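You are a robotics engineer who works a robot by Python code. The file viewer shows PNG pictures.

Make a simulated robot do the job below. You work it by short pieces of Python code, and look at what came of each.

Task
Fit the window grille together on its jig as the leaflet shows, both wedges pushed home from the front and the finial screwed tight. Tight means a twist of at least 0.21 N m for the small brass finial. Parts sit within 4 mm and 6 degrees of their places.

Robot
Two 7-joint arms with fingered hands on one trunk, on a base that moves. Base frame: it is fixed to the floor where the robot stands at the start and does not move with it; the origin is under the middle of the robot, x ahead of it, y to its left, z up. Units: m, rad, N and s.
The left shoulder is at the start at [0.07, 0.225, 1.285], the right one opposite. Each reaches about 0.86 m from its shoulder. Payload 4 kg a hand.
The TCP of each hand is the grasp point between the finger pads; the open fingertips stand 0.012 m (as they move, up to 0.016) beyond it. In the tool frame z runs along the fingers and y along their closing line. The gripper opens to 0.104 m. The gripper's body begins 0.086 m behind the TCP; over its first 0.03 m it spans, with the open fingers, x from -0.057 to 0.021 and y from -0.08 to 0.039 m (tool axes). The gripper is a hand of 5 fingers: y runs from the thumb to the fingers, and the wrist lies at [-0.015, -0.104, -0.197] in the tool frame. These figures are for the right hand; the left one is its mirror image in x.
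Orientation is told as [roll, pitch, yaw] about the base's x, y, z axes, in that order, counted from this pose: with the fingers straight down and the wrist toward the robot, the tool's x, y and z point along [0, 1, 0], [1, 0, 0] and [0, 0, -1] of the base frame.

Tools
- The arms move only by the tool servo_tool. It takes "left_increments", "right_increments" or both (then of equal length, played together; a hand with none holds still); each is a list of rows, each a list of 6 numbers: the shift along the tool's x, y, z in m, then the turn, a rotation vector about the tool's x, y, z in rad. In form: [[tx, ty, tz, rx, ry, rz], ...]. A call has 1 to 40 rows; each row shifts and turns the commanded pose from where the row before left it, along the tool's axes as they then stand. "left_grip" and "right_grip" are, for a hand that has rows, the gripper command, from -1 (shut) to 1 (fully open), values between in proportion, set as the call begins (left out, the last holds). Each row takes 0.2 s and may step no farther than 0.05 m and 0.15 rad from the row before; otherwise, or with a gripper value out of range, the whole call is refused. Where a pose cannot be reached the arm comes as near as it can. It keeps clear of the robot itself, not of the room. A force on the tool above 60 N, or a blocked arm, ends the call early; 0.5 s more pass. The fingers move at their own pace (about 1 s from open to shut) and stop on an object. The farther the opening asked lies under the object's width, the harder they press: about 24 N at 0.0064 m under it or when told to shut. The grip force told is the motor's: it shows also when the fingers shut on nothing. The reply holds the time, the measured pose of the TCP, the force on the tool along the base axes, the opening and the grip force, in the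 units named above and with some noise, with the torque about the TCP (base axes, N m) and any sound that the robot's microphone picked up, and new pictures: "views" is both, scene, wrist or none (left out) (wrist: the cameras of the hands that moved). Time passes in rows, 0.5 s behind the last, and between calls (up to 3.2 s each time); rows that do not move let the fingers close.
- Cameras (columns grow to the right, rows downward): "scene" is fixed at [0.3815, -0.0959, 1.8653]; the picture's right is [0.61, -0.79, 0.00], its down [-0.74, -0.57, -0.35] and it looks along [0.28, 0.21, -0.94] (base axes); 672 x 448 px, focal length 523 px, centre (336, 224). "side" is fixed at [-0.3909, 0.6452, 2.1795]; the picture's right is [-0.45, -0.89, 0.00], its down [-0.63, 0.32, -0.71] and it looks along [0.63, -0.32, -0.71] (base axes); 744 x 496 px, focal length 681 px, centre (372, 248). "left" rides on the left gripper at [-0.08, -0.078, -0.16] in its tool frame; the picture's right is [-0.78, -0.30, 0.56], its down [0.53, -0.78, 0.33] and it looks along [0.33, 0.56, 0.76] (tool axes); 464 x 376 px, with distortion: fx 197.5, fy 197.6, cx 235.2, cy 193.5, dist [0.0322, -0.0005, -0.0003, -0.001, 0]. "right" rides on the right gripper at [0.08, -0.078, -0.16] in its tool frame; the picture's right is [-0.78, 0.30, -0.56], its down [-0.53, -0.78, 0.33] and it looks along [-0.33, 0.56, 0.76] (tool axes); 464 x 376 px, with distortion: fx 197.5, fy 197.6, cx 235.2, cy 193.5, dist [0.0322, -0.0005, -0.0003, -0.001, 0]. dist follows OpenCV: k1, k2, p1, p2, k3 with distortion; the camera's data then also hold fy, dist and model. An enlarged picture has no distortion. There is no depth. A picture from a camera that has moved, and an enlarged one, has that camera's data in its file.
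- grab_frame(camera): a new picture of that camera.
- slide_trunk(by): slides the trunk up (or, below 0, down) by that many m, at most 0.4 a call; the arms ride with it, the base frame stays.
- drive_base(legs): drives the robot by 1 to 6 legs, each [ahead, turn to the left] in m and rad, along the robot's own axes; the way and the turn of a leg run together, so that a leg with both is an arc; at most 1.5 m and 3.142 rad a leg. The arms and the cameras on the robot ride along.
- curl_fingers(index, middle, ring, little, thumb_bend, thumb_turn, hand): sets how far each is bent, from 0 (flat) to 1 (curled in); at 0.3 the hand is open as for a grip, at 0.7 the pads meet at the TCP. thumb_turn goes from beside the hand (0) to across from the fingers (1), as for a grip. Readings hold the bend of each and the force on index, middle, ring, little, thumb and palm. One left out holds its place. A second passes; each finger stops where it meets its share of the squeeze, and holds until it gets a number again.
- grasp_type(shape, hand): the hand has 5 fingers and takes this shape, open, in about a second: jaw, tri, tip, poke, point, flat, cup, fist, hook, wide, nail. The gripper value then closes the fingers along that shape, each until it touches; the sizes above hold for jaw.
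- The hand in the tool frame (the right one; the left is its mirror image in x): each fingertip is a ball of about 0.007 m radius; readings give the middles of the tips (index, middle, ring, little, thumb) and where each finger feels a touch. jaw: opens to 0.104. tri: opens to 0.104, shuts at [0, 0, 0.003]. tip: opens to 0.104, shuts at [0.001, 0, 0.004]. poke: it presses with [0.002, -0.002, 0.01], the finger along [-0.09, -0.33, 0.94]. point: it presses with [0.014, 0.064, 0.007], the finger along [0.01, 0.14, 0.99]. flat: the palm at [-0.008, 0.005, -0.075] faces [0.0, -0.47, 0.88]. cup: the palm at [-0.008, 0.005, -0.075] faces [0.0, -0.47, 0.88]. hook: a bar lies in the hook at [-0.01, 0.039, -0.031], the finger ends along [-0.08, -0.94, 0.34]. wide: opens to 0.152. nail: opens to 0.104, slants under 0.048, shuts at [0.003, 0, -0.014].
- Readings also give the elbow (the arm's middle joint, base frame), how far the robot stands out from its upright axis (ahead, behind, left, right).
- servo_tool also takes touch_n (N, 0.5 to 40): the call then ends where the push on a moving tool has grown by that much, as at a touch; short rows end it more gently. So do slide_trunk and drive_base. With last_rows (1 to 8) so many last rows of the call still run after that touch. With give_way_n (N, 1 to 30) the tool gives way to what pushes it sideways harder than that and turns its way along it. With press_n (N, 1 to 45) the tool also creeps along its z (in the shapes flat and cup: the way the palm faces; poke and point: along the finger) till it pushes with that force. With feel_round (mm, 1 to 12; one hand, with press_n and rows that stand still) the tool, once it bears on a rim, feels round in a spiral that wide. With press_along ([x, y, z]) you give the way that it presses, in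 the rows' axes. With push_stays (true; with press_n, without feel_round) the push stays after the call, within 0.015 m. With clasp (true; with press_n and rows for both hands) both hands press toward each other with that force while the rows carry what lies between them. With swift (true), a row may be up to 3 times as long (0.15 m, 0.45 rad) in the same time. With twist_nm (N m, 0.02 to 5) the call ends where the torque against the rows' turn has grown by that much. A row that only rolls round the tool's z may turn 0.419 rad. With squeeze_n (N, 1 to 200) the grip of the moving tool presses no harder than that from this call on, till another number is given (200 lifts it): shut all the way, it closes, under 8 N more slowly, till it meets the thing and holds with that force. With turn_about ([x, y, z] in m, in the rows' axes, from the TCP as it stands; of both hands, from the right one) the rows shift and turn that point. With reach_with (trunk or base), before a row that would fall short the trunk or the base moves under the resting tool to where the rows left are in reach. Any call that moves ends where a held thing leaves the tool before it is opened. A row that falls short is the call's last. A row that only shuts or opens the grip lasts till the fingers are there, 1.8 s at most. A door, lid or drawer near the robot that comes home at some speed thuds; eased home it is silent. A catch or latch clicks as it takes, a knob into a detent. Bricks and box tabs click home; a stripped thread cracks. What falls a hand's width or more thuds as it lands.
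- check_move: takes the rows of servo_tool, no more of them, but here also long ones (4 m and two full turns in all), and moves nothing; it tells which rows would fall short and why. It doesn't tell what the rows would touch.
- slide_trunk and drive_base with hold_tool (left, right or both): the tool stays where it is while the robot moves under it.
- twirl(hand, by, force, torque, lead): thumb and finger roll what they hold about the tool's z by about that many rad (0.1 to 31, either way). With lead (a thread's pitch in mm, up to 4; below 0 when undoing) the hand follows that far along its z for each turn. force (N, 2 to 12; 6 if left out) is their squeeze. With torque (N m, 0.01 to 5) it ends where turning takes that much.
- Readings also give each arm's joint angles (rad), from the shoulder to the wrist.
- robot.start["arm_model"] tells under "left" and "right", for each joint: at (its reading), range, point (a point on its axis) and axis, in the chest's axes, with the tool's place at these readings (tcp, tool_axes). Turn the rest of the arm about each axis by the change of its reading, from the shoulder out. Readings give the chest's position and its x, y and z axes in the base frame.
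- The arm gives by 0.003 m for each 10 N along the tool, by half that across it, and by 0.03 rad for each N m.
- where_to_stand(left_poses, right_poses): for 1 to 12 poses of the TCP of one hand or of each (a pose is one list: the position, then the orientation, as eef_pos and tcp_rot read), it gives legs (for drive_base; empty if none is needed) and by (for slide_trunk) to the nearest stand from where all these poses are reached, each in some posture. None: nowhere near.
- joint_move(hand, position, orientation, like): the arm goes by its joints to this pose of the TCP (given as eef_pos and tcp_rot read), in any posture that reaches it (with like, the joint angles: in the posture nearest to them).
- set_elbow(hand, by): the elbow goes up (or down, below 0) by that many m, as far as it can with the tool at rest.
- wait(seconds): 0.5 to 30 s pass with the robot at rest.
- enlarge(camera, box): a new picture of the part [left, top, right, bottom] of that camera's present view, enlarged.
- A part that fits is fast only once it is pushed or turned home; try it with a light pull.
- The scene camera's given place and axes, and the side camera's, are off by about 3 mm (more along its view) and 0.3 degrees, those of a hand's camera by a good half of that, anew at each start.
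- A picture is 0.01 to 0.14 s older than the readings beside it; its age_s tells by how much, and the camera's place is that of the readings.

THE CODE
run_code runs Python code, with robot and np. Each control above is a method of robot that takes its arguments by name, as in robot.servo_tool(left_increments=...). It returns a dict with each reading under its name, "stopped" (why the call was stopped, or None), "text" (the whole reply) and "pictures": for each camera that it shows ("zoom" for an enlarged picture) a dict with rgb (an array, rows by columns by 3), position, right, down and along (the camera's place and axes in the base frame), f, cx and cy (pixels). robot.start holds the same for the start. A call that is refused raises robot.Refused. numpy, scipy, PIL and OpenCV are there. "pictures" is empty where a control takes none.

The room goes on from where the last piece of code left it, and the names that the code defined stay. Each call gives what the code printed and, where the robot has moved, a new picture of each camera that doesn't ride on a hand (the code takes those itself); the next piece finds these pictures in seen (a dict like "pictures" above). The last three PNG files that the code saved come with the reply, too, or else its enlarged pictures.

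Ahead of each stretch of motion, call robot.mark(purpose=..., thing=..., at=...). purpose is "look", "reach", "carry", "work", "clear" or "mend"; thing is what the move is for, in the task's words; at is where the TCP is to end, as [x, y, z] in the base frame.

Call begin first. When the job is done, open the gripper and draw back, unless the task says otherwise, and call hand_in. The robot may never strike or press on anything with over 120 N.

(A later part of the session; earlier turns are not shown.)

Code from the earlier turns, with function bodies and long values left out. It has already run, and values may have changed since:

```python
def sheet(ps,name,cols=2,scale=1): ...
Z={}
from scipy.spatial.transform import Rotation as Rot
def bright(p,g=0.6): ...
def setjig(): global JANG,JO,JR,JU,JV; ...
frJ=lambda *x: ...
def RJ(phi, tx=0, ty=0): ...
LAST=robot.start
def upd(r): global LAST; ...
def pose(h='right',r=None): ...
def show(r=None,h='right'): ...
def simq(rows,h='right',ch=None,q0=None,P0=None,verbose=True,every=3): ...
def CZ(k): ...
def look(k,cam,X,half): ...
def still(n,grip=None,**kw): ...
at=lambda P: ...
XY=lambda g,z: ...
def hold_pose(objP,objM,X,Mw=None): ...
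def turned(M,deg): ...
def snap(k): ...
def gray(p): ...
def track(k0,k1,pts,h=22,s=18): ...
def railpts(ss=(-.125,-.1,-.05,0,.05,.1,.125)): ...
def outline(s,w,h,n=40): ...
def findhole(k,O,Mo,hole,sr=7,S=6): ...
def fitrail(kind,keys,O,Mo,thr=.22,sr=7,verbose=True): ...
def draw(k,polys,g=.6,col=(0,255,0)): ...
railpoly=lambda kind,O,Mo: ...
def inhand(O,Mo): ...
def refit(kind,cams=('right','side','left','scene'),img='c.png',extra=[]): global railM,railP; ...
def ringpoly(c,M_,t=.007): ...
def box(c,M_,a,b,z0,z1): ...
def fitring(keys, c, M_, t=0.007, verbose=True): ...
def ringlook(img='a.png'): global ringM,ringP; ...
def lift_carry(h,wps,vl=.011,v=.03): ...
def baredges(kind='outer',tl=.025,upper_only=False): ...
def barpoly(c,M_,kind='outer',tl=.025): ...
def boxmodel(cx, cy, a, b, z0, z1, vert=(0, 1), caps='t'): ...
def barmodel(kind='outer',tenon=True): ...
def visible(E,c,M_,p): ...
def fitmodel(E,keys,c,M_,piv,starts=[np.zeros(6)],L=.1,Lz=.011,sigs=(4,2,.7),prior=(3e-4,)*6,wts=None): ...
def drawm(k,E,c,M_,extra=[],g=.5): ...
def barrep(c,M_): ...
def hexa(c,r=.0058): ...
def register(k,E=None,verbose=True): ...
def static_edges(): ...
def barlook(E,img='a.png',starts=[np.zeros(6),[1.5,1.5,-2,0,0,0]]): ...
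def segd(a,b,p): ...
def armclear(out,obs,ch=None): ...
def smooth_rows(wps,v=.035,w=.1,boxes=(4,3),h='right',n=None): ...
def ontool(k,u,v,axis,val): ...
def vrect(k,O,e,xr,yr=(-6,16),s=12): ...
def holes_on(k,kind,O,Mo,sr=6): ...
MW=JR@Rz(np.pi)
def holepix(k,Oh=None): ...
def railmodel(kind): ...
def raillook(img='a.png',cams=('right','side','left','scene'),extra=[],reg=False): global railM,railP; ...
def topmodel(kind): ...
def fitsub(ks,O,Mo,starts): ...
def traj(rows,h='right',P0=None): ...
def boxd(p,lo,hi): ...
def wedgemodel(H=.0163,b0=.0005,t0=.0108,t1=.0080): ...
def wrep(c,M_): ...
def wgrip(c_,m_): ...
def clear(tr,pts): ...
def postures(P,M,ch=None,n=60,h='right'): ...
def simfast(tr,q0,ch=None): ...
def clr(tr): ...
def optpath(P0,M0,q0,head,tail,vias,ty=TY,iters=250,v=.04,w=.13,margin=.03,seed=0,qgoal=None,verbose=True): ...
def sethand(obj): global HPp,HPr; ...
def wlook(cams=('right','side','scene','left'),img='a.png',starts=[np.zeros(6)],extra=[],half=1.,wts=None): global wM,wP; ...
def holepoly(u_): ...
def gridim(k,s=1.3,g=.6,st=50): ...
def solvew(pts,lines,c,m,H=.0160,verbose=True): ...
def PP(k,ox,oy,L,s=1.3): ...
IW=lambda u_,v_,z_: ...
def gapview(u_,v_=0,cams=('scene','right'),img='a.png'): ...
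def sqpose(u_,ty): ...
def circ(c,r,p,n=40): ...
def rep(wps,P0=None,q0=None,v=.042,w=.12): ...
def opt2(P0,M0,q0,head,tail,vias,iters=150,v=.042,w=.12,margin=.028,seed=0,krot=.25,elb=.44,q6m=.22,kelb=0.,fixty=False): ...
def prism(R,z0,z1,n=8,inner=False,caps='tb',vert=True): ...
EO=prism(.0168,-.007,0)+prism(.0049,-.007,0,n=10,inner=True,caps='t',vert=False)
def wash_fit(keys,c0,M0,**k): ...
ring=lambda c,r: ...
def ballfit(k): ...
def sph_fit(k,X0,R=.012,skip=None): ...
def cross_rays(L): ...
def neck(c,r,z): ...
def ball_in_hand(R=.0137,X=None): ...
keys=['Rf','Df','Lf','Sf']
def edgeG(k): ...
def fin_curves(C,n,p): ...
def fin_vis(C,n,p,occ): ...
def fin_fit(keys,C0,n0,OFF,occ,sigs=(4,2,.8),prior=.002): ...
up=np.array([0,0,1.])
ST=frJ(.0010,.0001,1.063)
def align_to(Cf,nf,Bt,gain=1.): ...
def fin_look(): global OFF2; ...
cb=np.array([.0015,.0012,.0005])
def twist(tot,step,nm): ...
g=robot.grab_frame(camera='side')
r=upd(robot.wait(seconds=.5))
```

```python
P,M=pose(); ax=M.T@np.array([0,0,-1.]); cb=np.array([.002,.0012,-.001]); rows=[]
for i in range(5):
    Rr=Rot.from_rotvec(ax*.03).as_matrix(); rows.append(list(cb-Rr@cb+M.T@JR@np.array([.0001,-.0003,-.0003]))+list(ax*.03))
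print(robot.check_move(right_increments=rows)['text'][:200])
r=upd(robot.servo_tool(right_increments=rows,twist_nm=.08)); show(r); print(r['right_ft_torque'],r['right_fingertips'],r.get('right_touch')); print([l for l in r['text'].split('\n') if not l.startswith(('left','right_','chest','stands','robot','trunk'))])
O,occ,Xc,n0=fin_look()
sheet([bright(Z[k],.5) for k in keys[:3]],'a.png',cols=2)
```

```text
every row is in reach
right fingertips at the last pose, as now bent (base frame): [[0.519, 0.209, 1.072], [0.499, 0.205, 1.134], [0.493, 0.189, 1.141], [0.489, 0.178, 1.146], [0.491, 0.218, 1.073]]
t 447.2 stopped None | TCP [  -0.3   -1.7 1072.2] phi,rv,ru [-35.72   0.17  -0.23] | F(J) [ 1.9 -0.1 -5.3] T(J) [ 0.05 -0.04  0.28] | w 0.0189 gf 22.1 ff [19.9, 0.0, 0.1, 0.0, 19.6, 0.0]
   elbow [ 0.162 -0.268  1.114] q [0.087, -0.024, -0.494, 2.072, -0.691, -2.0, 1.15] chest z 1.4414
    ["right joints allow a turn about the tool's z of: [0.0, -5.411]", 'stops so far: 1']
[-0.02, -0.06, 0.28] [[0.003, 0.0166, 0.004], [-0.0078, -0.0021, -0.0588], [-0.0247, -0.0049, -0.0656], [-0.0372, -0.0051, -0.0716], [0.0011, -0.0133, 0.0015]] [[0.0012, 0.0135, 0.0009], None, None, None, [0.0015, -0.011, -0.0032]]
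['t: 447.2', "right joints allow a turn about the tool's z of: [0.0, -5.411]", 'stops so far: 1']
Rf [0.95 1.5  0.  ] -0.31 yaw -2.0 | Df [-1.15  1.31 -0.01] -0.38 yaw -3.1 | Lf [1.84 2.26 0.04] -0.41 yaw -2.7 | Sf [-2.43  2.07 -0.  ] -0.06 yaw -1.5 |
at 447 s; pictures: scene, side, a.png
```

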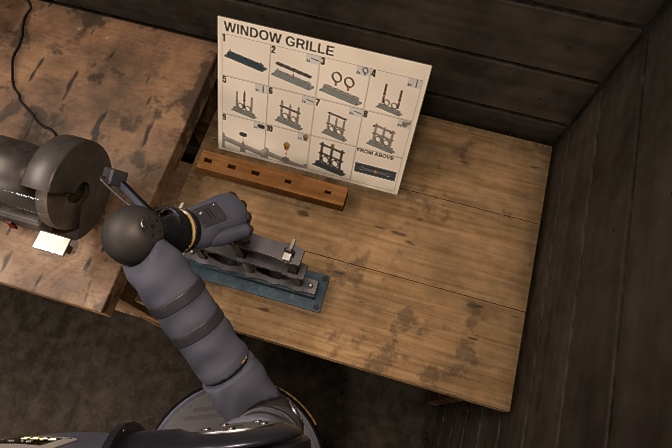

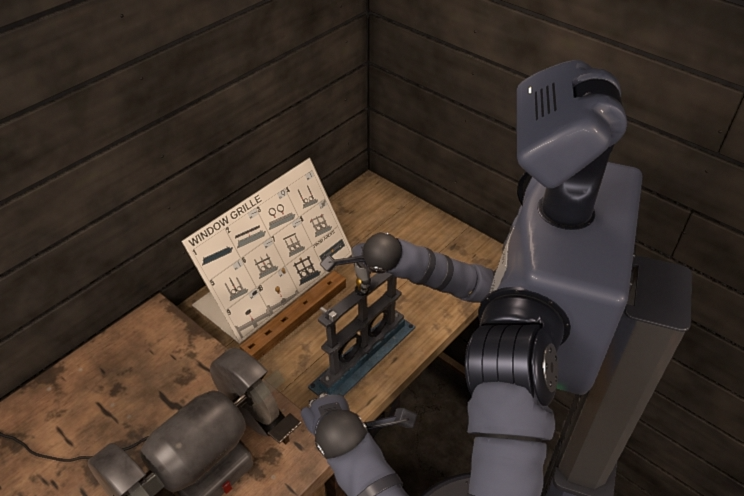

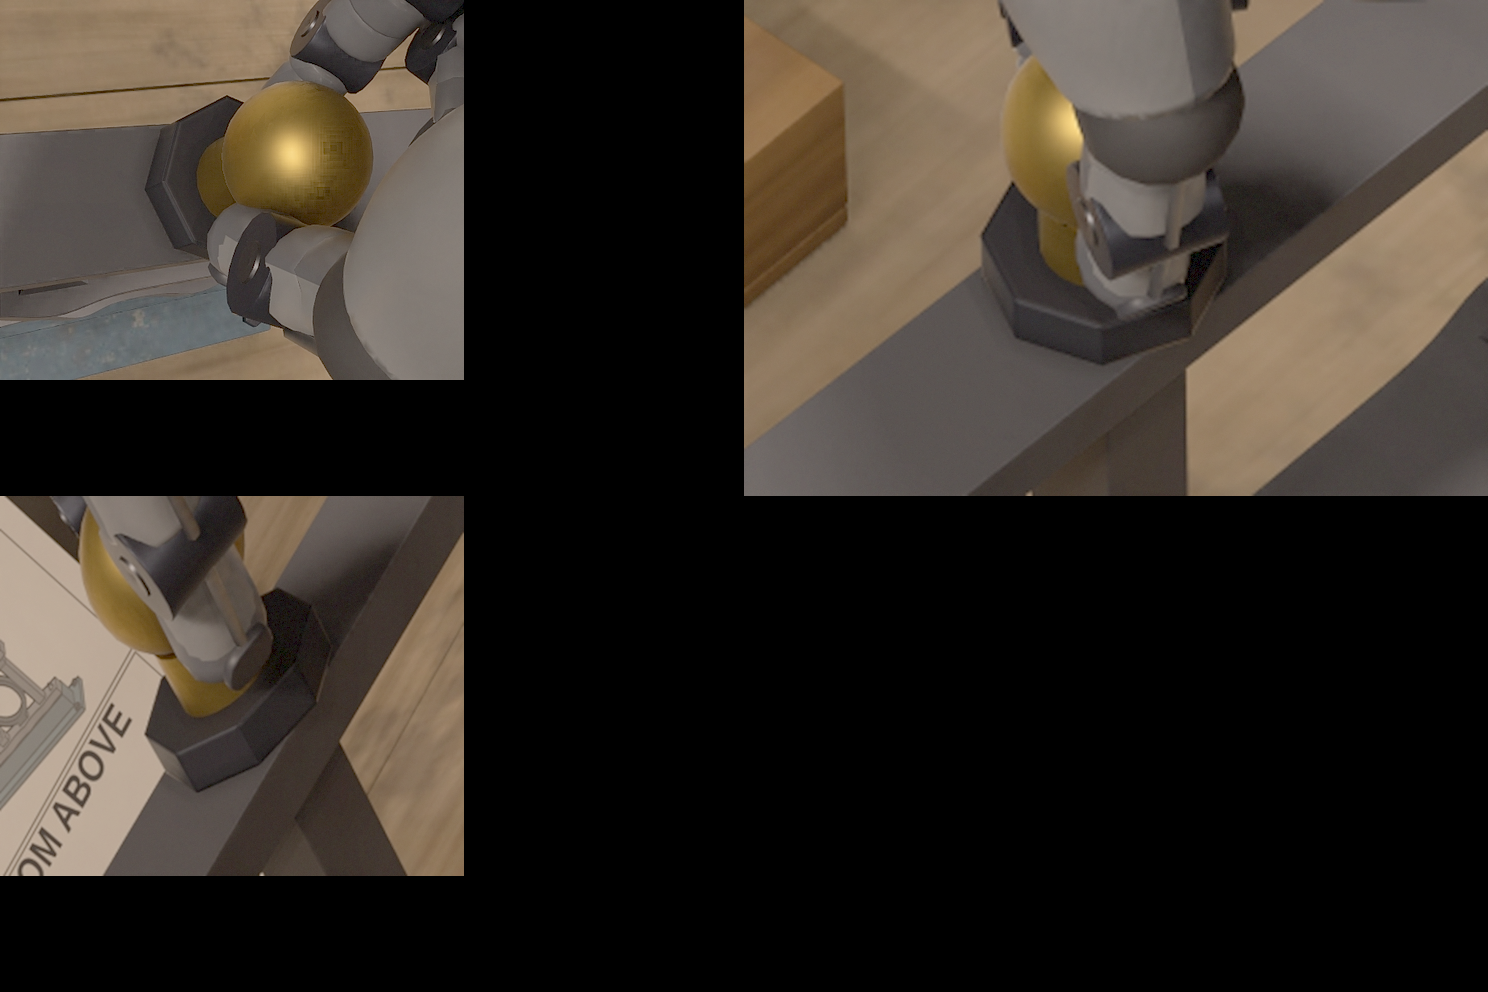

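```python
P,M=pose(); q0=np.array(LAST['right_joint angles']); sethand(None)
wps=[(P+[0,0,.035],RJ(-22)),(frJ(.06,.04,1.14),RJ(-5)),(frJ(.27,.06,1.12),RJ(0))]
rows=[[0.]*6]*2+smooth_rows(wps,v=.036,w=.1,boxes=(3,2)); o=simq(rows,every=2); T=traj(rows); print(clr(T)[0].round(3))
ck=robot.check_move(right_increments=rows)['text']; print(ck[:200])
assert ck.startswith('every row') and max(e[1][0] for e in o)<.45
robot.mark(purpose='clear',thing='finial',at=wps[-1][0].tolist())
r=upd(robot.servo_tool(right_increments=rows,right_grip=1,squeeze_n=200)); show(r); print([l for l in r['text'].split('\n') if not l.startswith(('left','right_','chest','stands','robot','trunk'))])
O_=frJ(0,0,.95)
look('DF','side',O_,85); look('SF','scene',O_,95); look('LF','left',O_,110)
sheet([bright(Z['DF'],.55)],'a.png',cols=1,scale=1.8); sheet([bright(Z['SF'],.55)],'b.png',cols=1,scale=1.8); sheet([bright(Z['LF'],.55)],'c.png',cols=1,scale=2.2)
```

```text
0 tcp [-0.    -0.002  1.072] elb [ 0.16  -0.264  1.114] umax 0.257 sw 1 q [ 0.09 -0.03 -0.5   2.07 -0.69 -2.    1.15] err 0.0
   2 tcp [-0.    -0.002  1.075] elb [ 0.161 -0.263  1.114] umax 0.258 sw 2 q [ 0.09 -0.02 -0.5   2.08 -0.69 -2.    1.14] err 0.0
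   4 tcp [ 0.    -0.001  1.093] elb [ 0.17  -0.254  1.115] umax 0.267 sw 4 q [ 0.11  0.01 -0.51  2.15 -0.63 -2.01  1.03] err 0.0
   6 tcp [0.013 0.01  1.119] elb [ 0.189 -0.235  1.117] umax 0.299 sw 9 q [ 0.14  0.09 -0.45  2.26 -0.49 -2.    0.86] err 0.0
   8 tcp [0.055 0.035 1.137] elb [ 0.227 -0.22   1.122] umax 0.365 sw 14 q [ 0.13  0.2  -0.28  2.33 -0.25 -1.94  0.68] err 0.0
   10 tcp [0.108 0.049 1.139] elb [ 0.271 -0.228  1.128] umax 0.426 sw 19 q [ 0.06  0.31 -0.08  2.38 -0.03 -1.86  0.57] err 0.0
   12 tcp [0.173 0.056 1.135] elb [ 0.316 -0.252  1.138] umax 0.478 sw 25 q [-0.07  0.4   0.17  2.39  0.17 -1.75  0.48] err 0.0
   14 tcp [0.243 0.059 1.125] elb [ 0.354 -0.286  1.152] umax 0.509 sw 32 q [-0.22  0.46  0.43  2.34  0.38 -1.6   0.35] err 0.0
   16 tcp [0.27 0.06 1.12] elb [ 0.364 -0.299  1.157] umax 0.516 sw 34 q [-0.27  0.47  0.52  2.3   0.46 -1.55  0.29] err 0.0
[0.002 0.002 0.002 0.007 0.017 0.029 0.04  0.051 0.058 0.062 0.064 0.069 0.086 0.111 0.134 0.15  0.156]
every row is in reach
right fingertips at the last pose, as now bent (base frame): [[0.673, -0.008, 1.119], [0.66, -0.025, 1.182], [0.664, -0.042, 1.189], [0.667, -0.053, 1.194], [0.646, -0.021, 1.121
t 456.4 stopped None | TCP [ 271.6   56.6 1123.5] phi,rv,ru [-0.6   0.12 -0.29] | F(J) [ 0.7  0.1 -0.1] T(J) [-0.01 -0.01 -0.03] | w 0.0948 gf 0.2 ff [0.0, 0.0, 0.0, 0.0, 0.0, 0.1]
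   elbow [ 0.348 -0.298  1.15 ] q [-0.241, 0.428, 0.539, 2.304, 0.44, -1.585, 0.246] chest z 1.4403
    ["right joints allow a turn about the tool's z of: [1.745, -4.014]", 'stops so far: 1']
['t: 456.4', "right joints allow a turn about the tool's z of: [1.745, -4.014]", 'stops so far: 1']
at 457 s; pictures: scene, side, a.png, b.png, c.png
```

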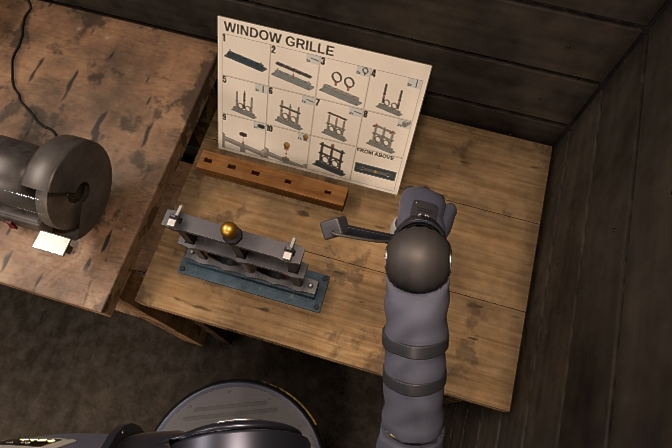

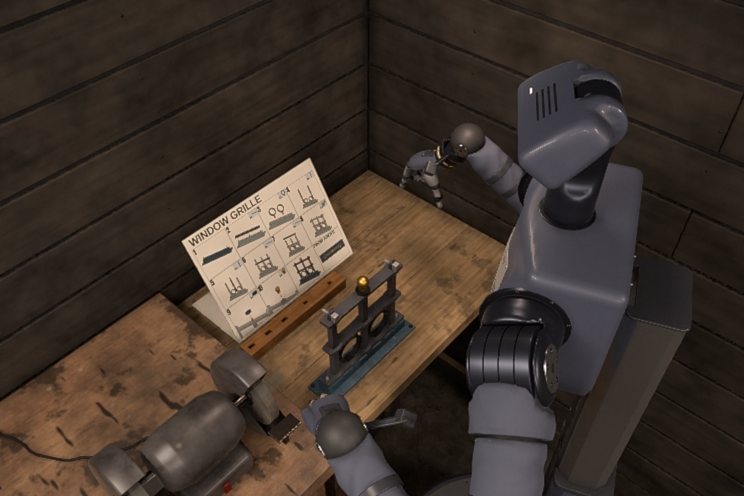

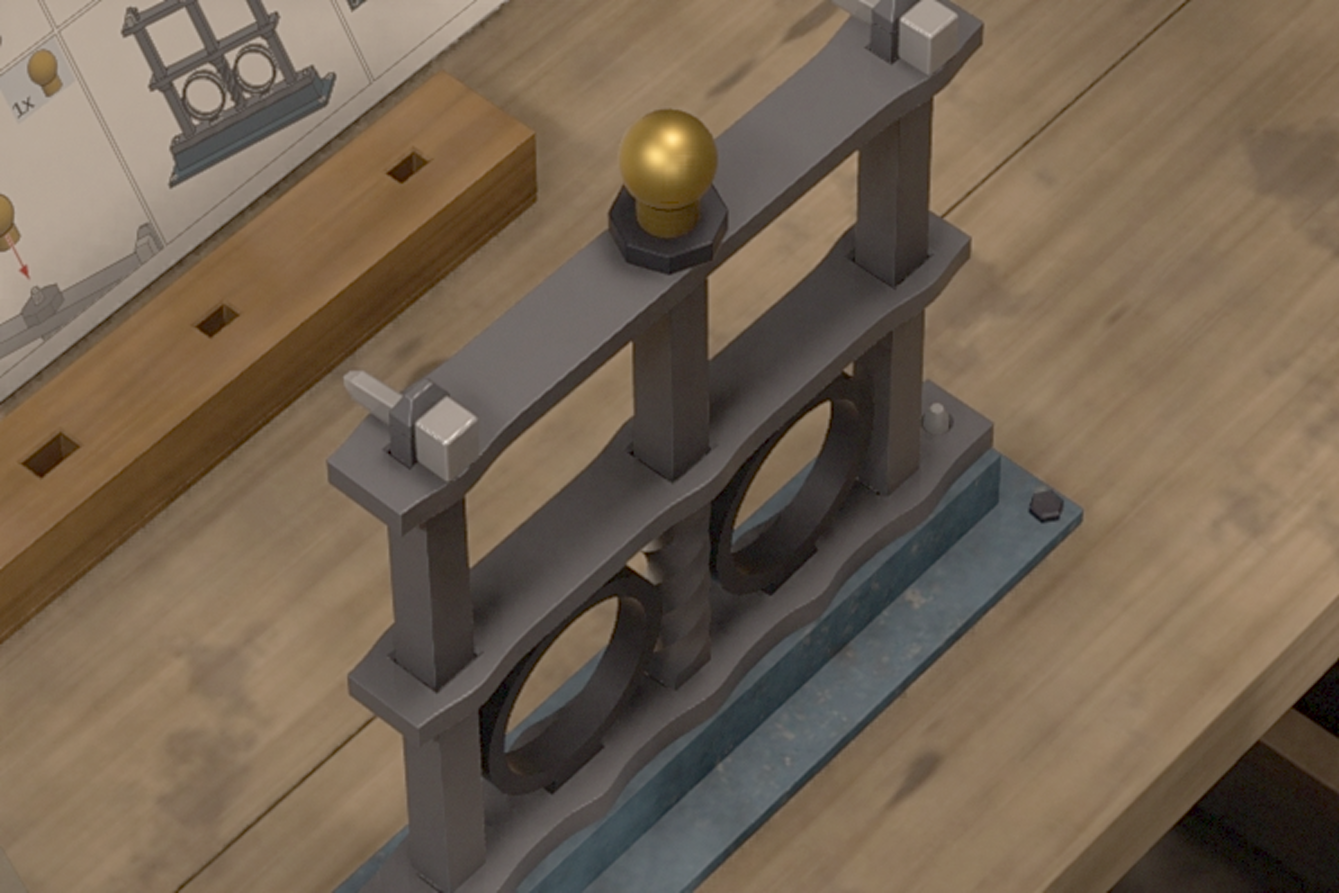

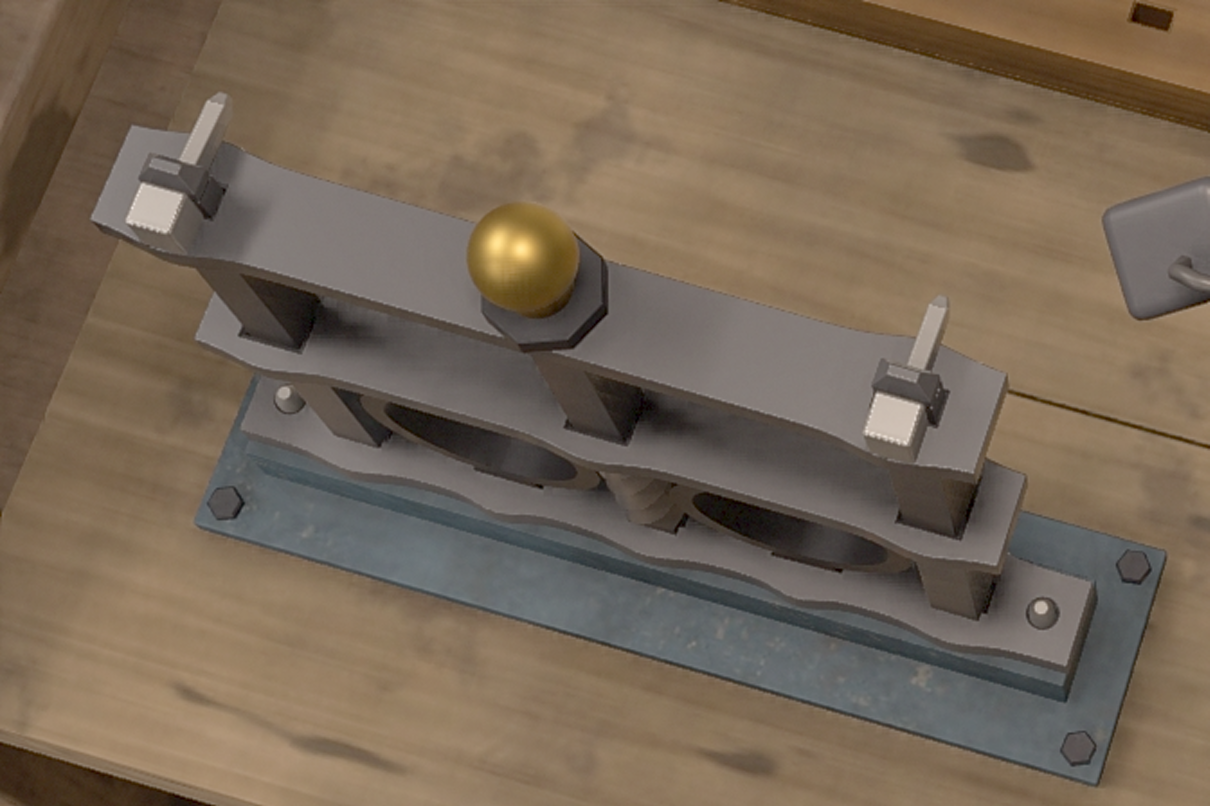

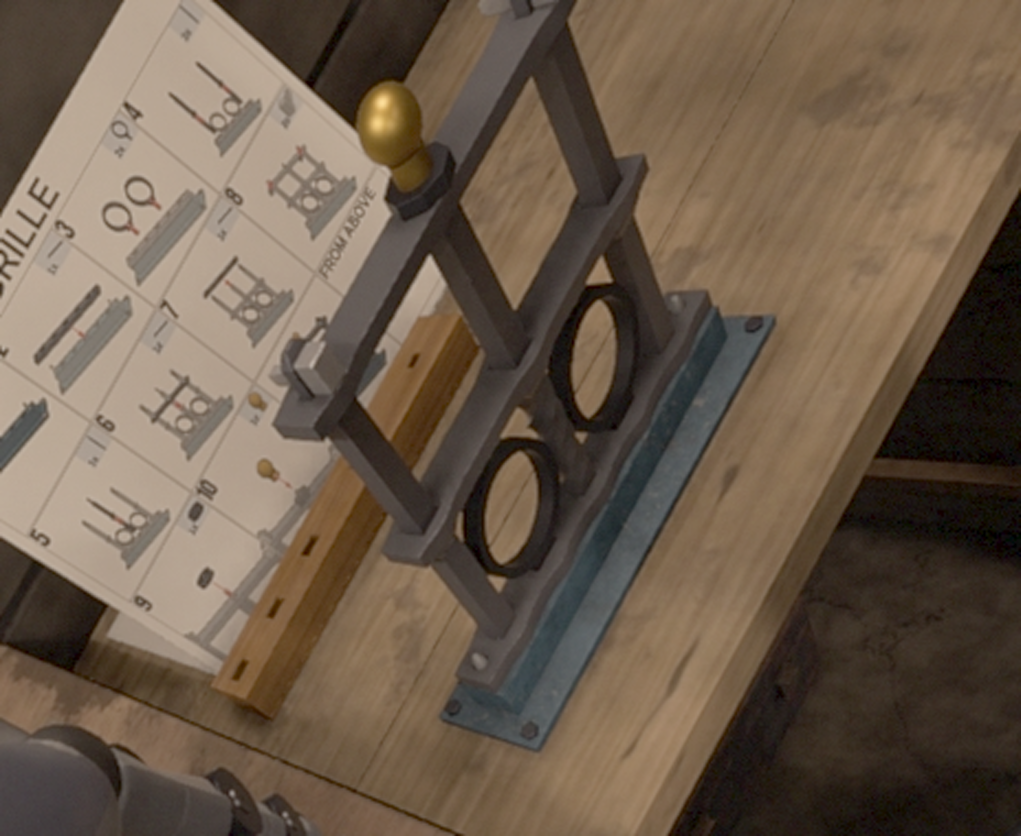

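```python
gapview(-.0996,0,cams=('scene','side'),img='a.png'); gapview(.1004,0,cams=('scene','side'),img='b.png')
O_=frJ(.0004,0,1.045)
look('D5','side',O_,66); look('S5','scene',O_,85)
try: res_=fitsub(['D5','S5'],frJ(.0004,0,1.045),MW.copy(),[np.zeros(6)]); print([np.round(x,4) if np.size(x)<4 else '' for x in res_])
except Exception as e: print('fitsub',e)
look('Ss','scene',ST,18); look('Ds','side',ST,16); look('Ls2','left',ST,22)
c_,M_=wash_fit(['Ss','Ds'],frJ(.001,0,1.052),JR.copy())
Cq,nq=fin_fit(['Ss','Ds'],frJ(.001,0,1.074),up,{'Ss':np.zeros(3),'Ds':np.zeros(3)},[])
sheet([drawm(k,EO,c_,M_,extra=fin_curves(Cq,nq,CZ(k))) for k in('Ss','Ds')]+[bright(Z['Ls2'],.5)],'c.png',cols=2)
```

```text
['D5', 'S5'] -1.16 world [  -0.4   -0.5 1045.2] in hand [271.2 -59.6  79.1] holes [-100.4    0.2 1045. ] [  99.6   -1.3 1045.4] roll -2.1
[array([0.505 , 0.2133, 1.0452]), '']
['Ss', 'Ds'] f -1.042 J [   0.7    0.2 1052. ] rot [-1.6 -0.2 -2. ] tool [270.1 -58.9  72.3]
['Ss', 'Ds'] f -2.2 ball [   0.19   -0.55 1075.47] tilt uv [0.2 0.5] base [   0.1    -0.75 1053.47]
at 463 s; pictures: a.png, b.png, c.png
```

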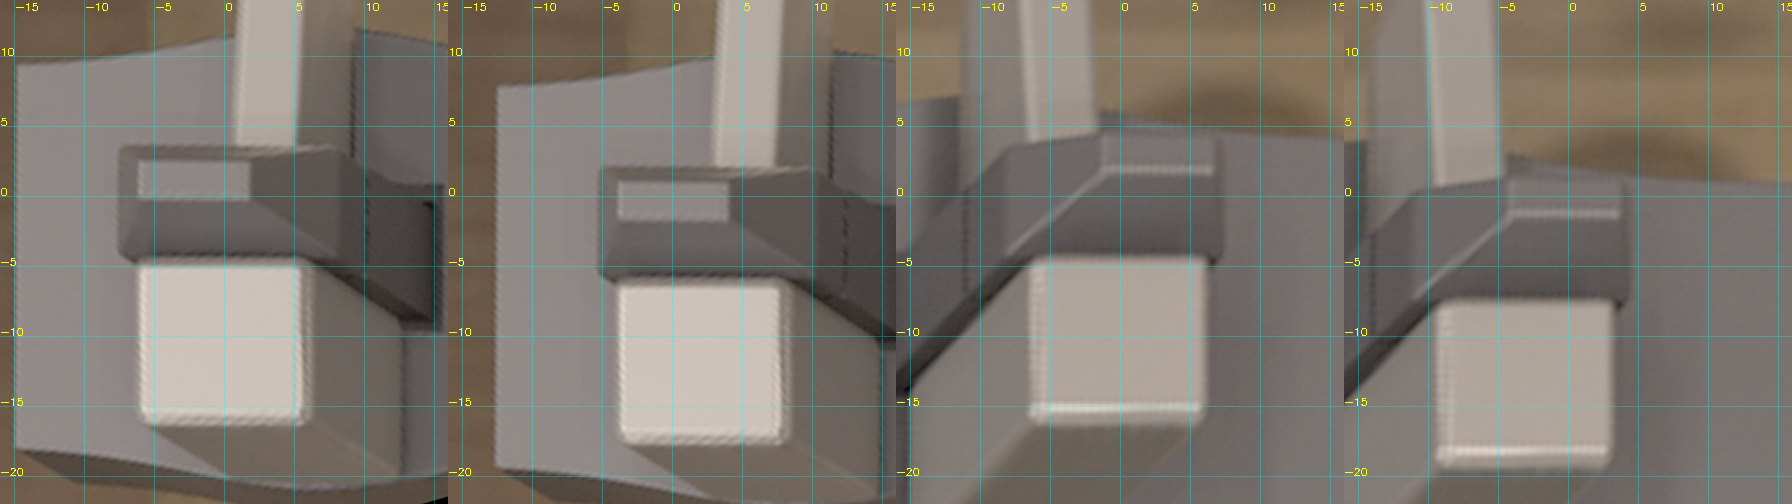

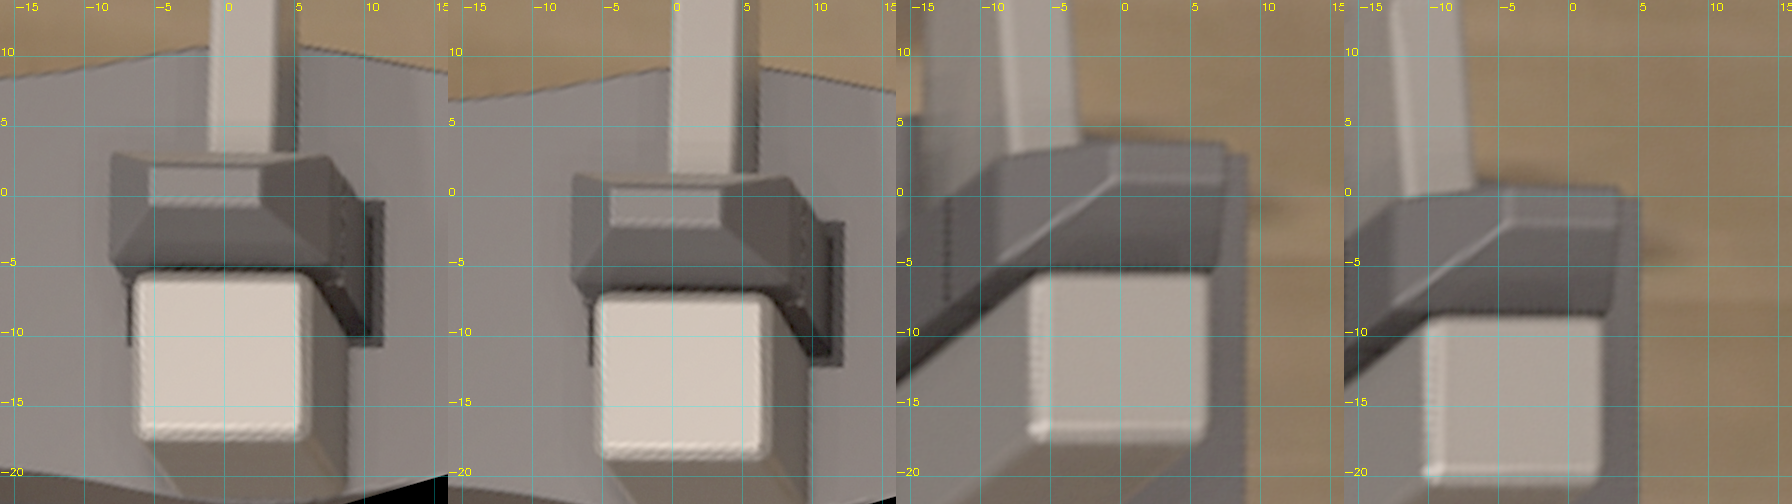

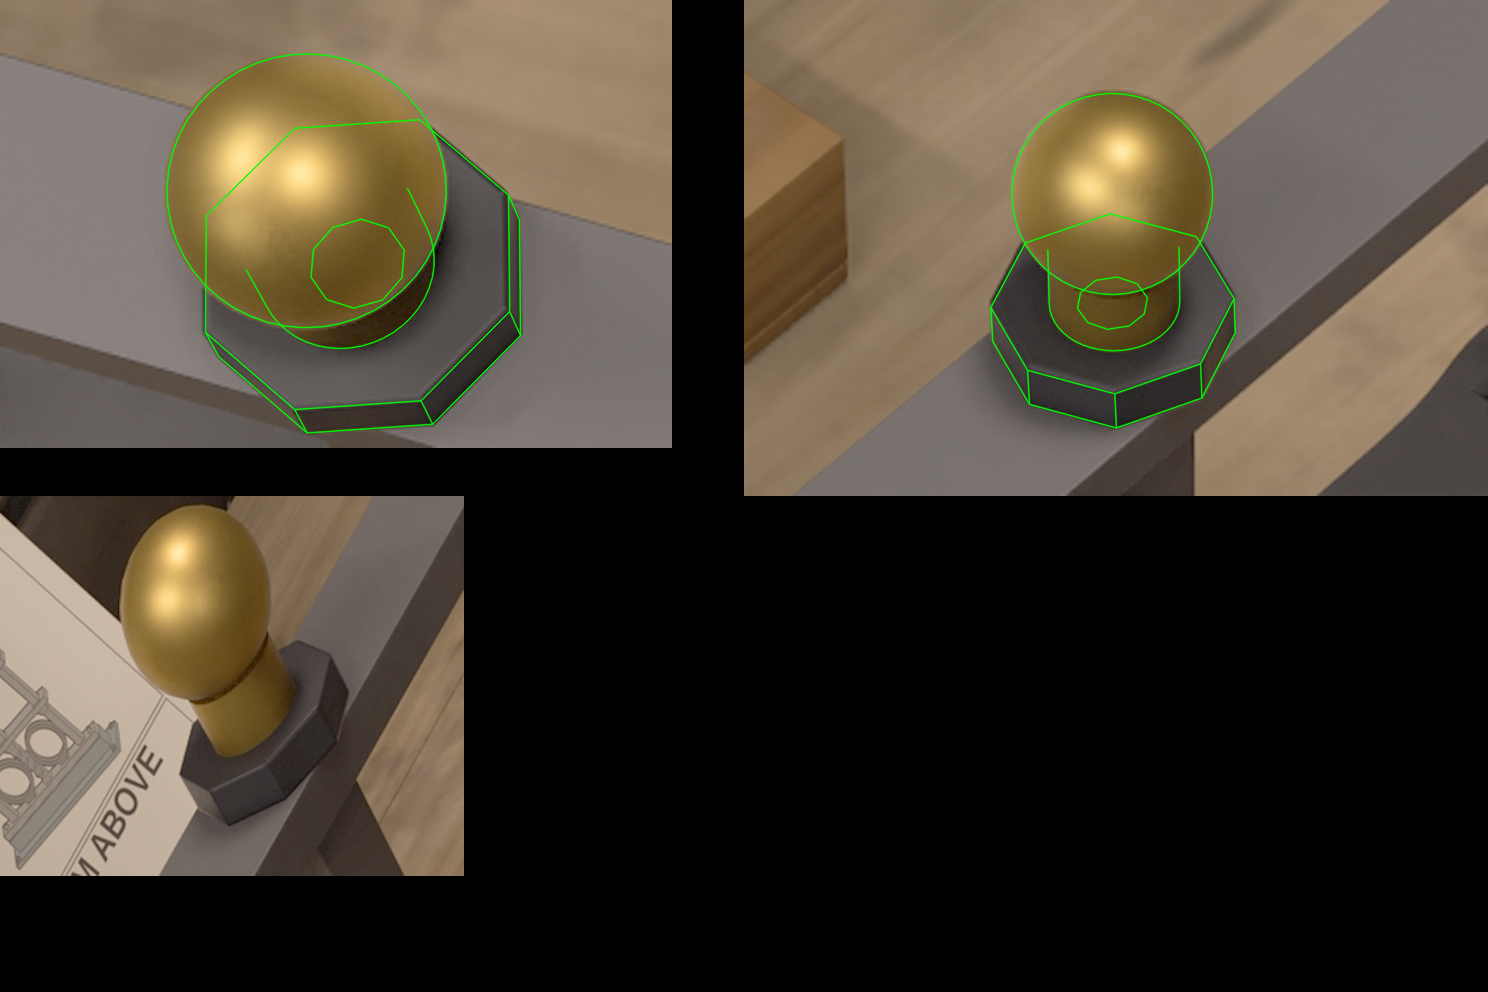

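```python
ims=[]
for cam in ('scene','side'):
    a=np.asarray(robot.start['pictures'][cam]['rgb']); b=np.asarray(robot.grab_frame(camera=cam)['pictures'][cam]['rgb'])
    ims+=[bright({'rgb':a},.6),bright({'rgb':b},.6)]
sheet(ims,'a.png',cols=2,scale=1.25)
```

```text
at 466 s; pictures: a.png
```

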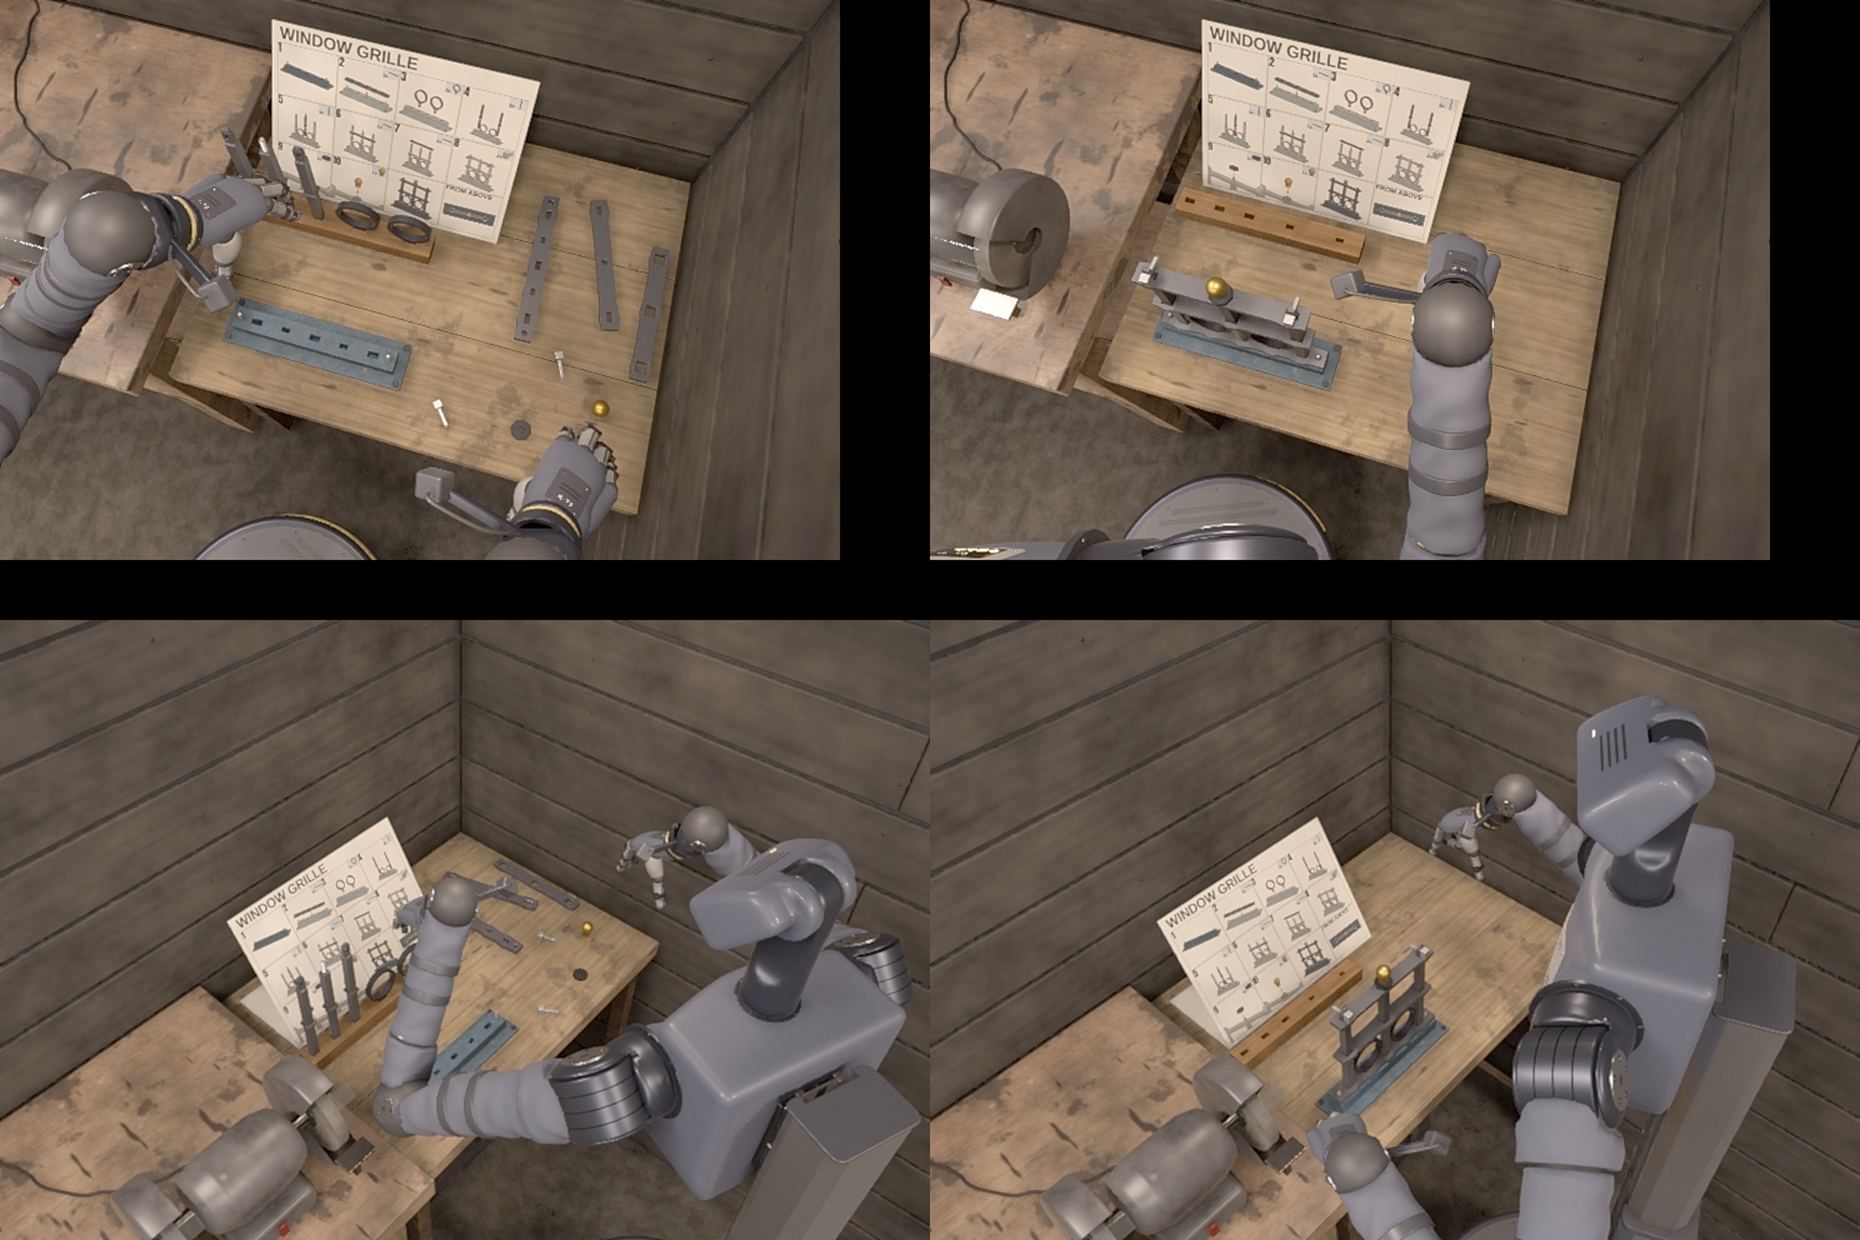

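Request:
hand_in()

```text
Handed in.
```

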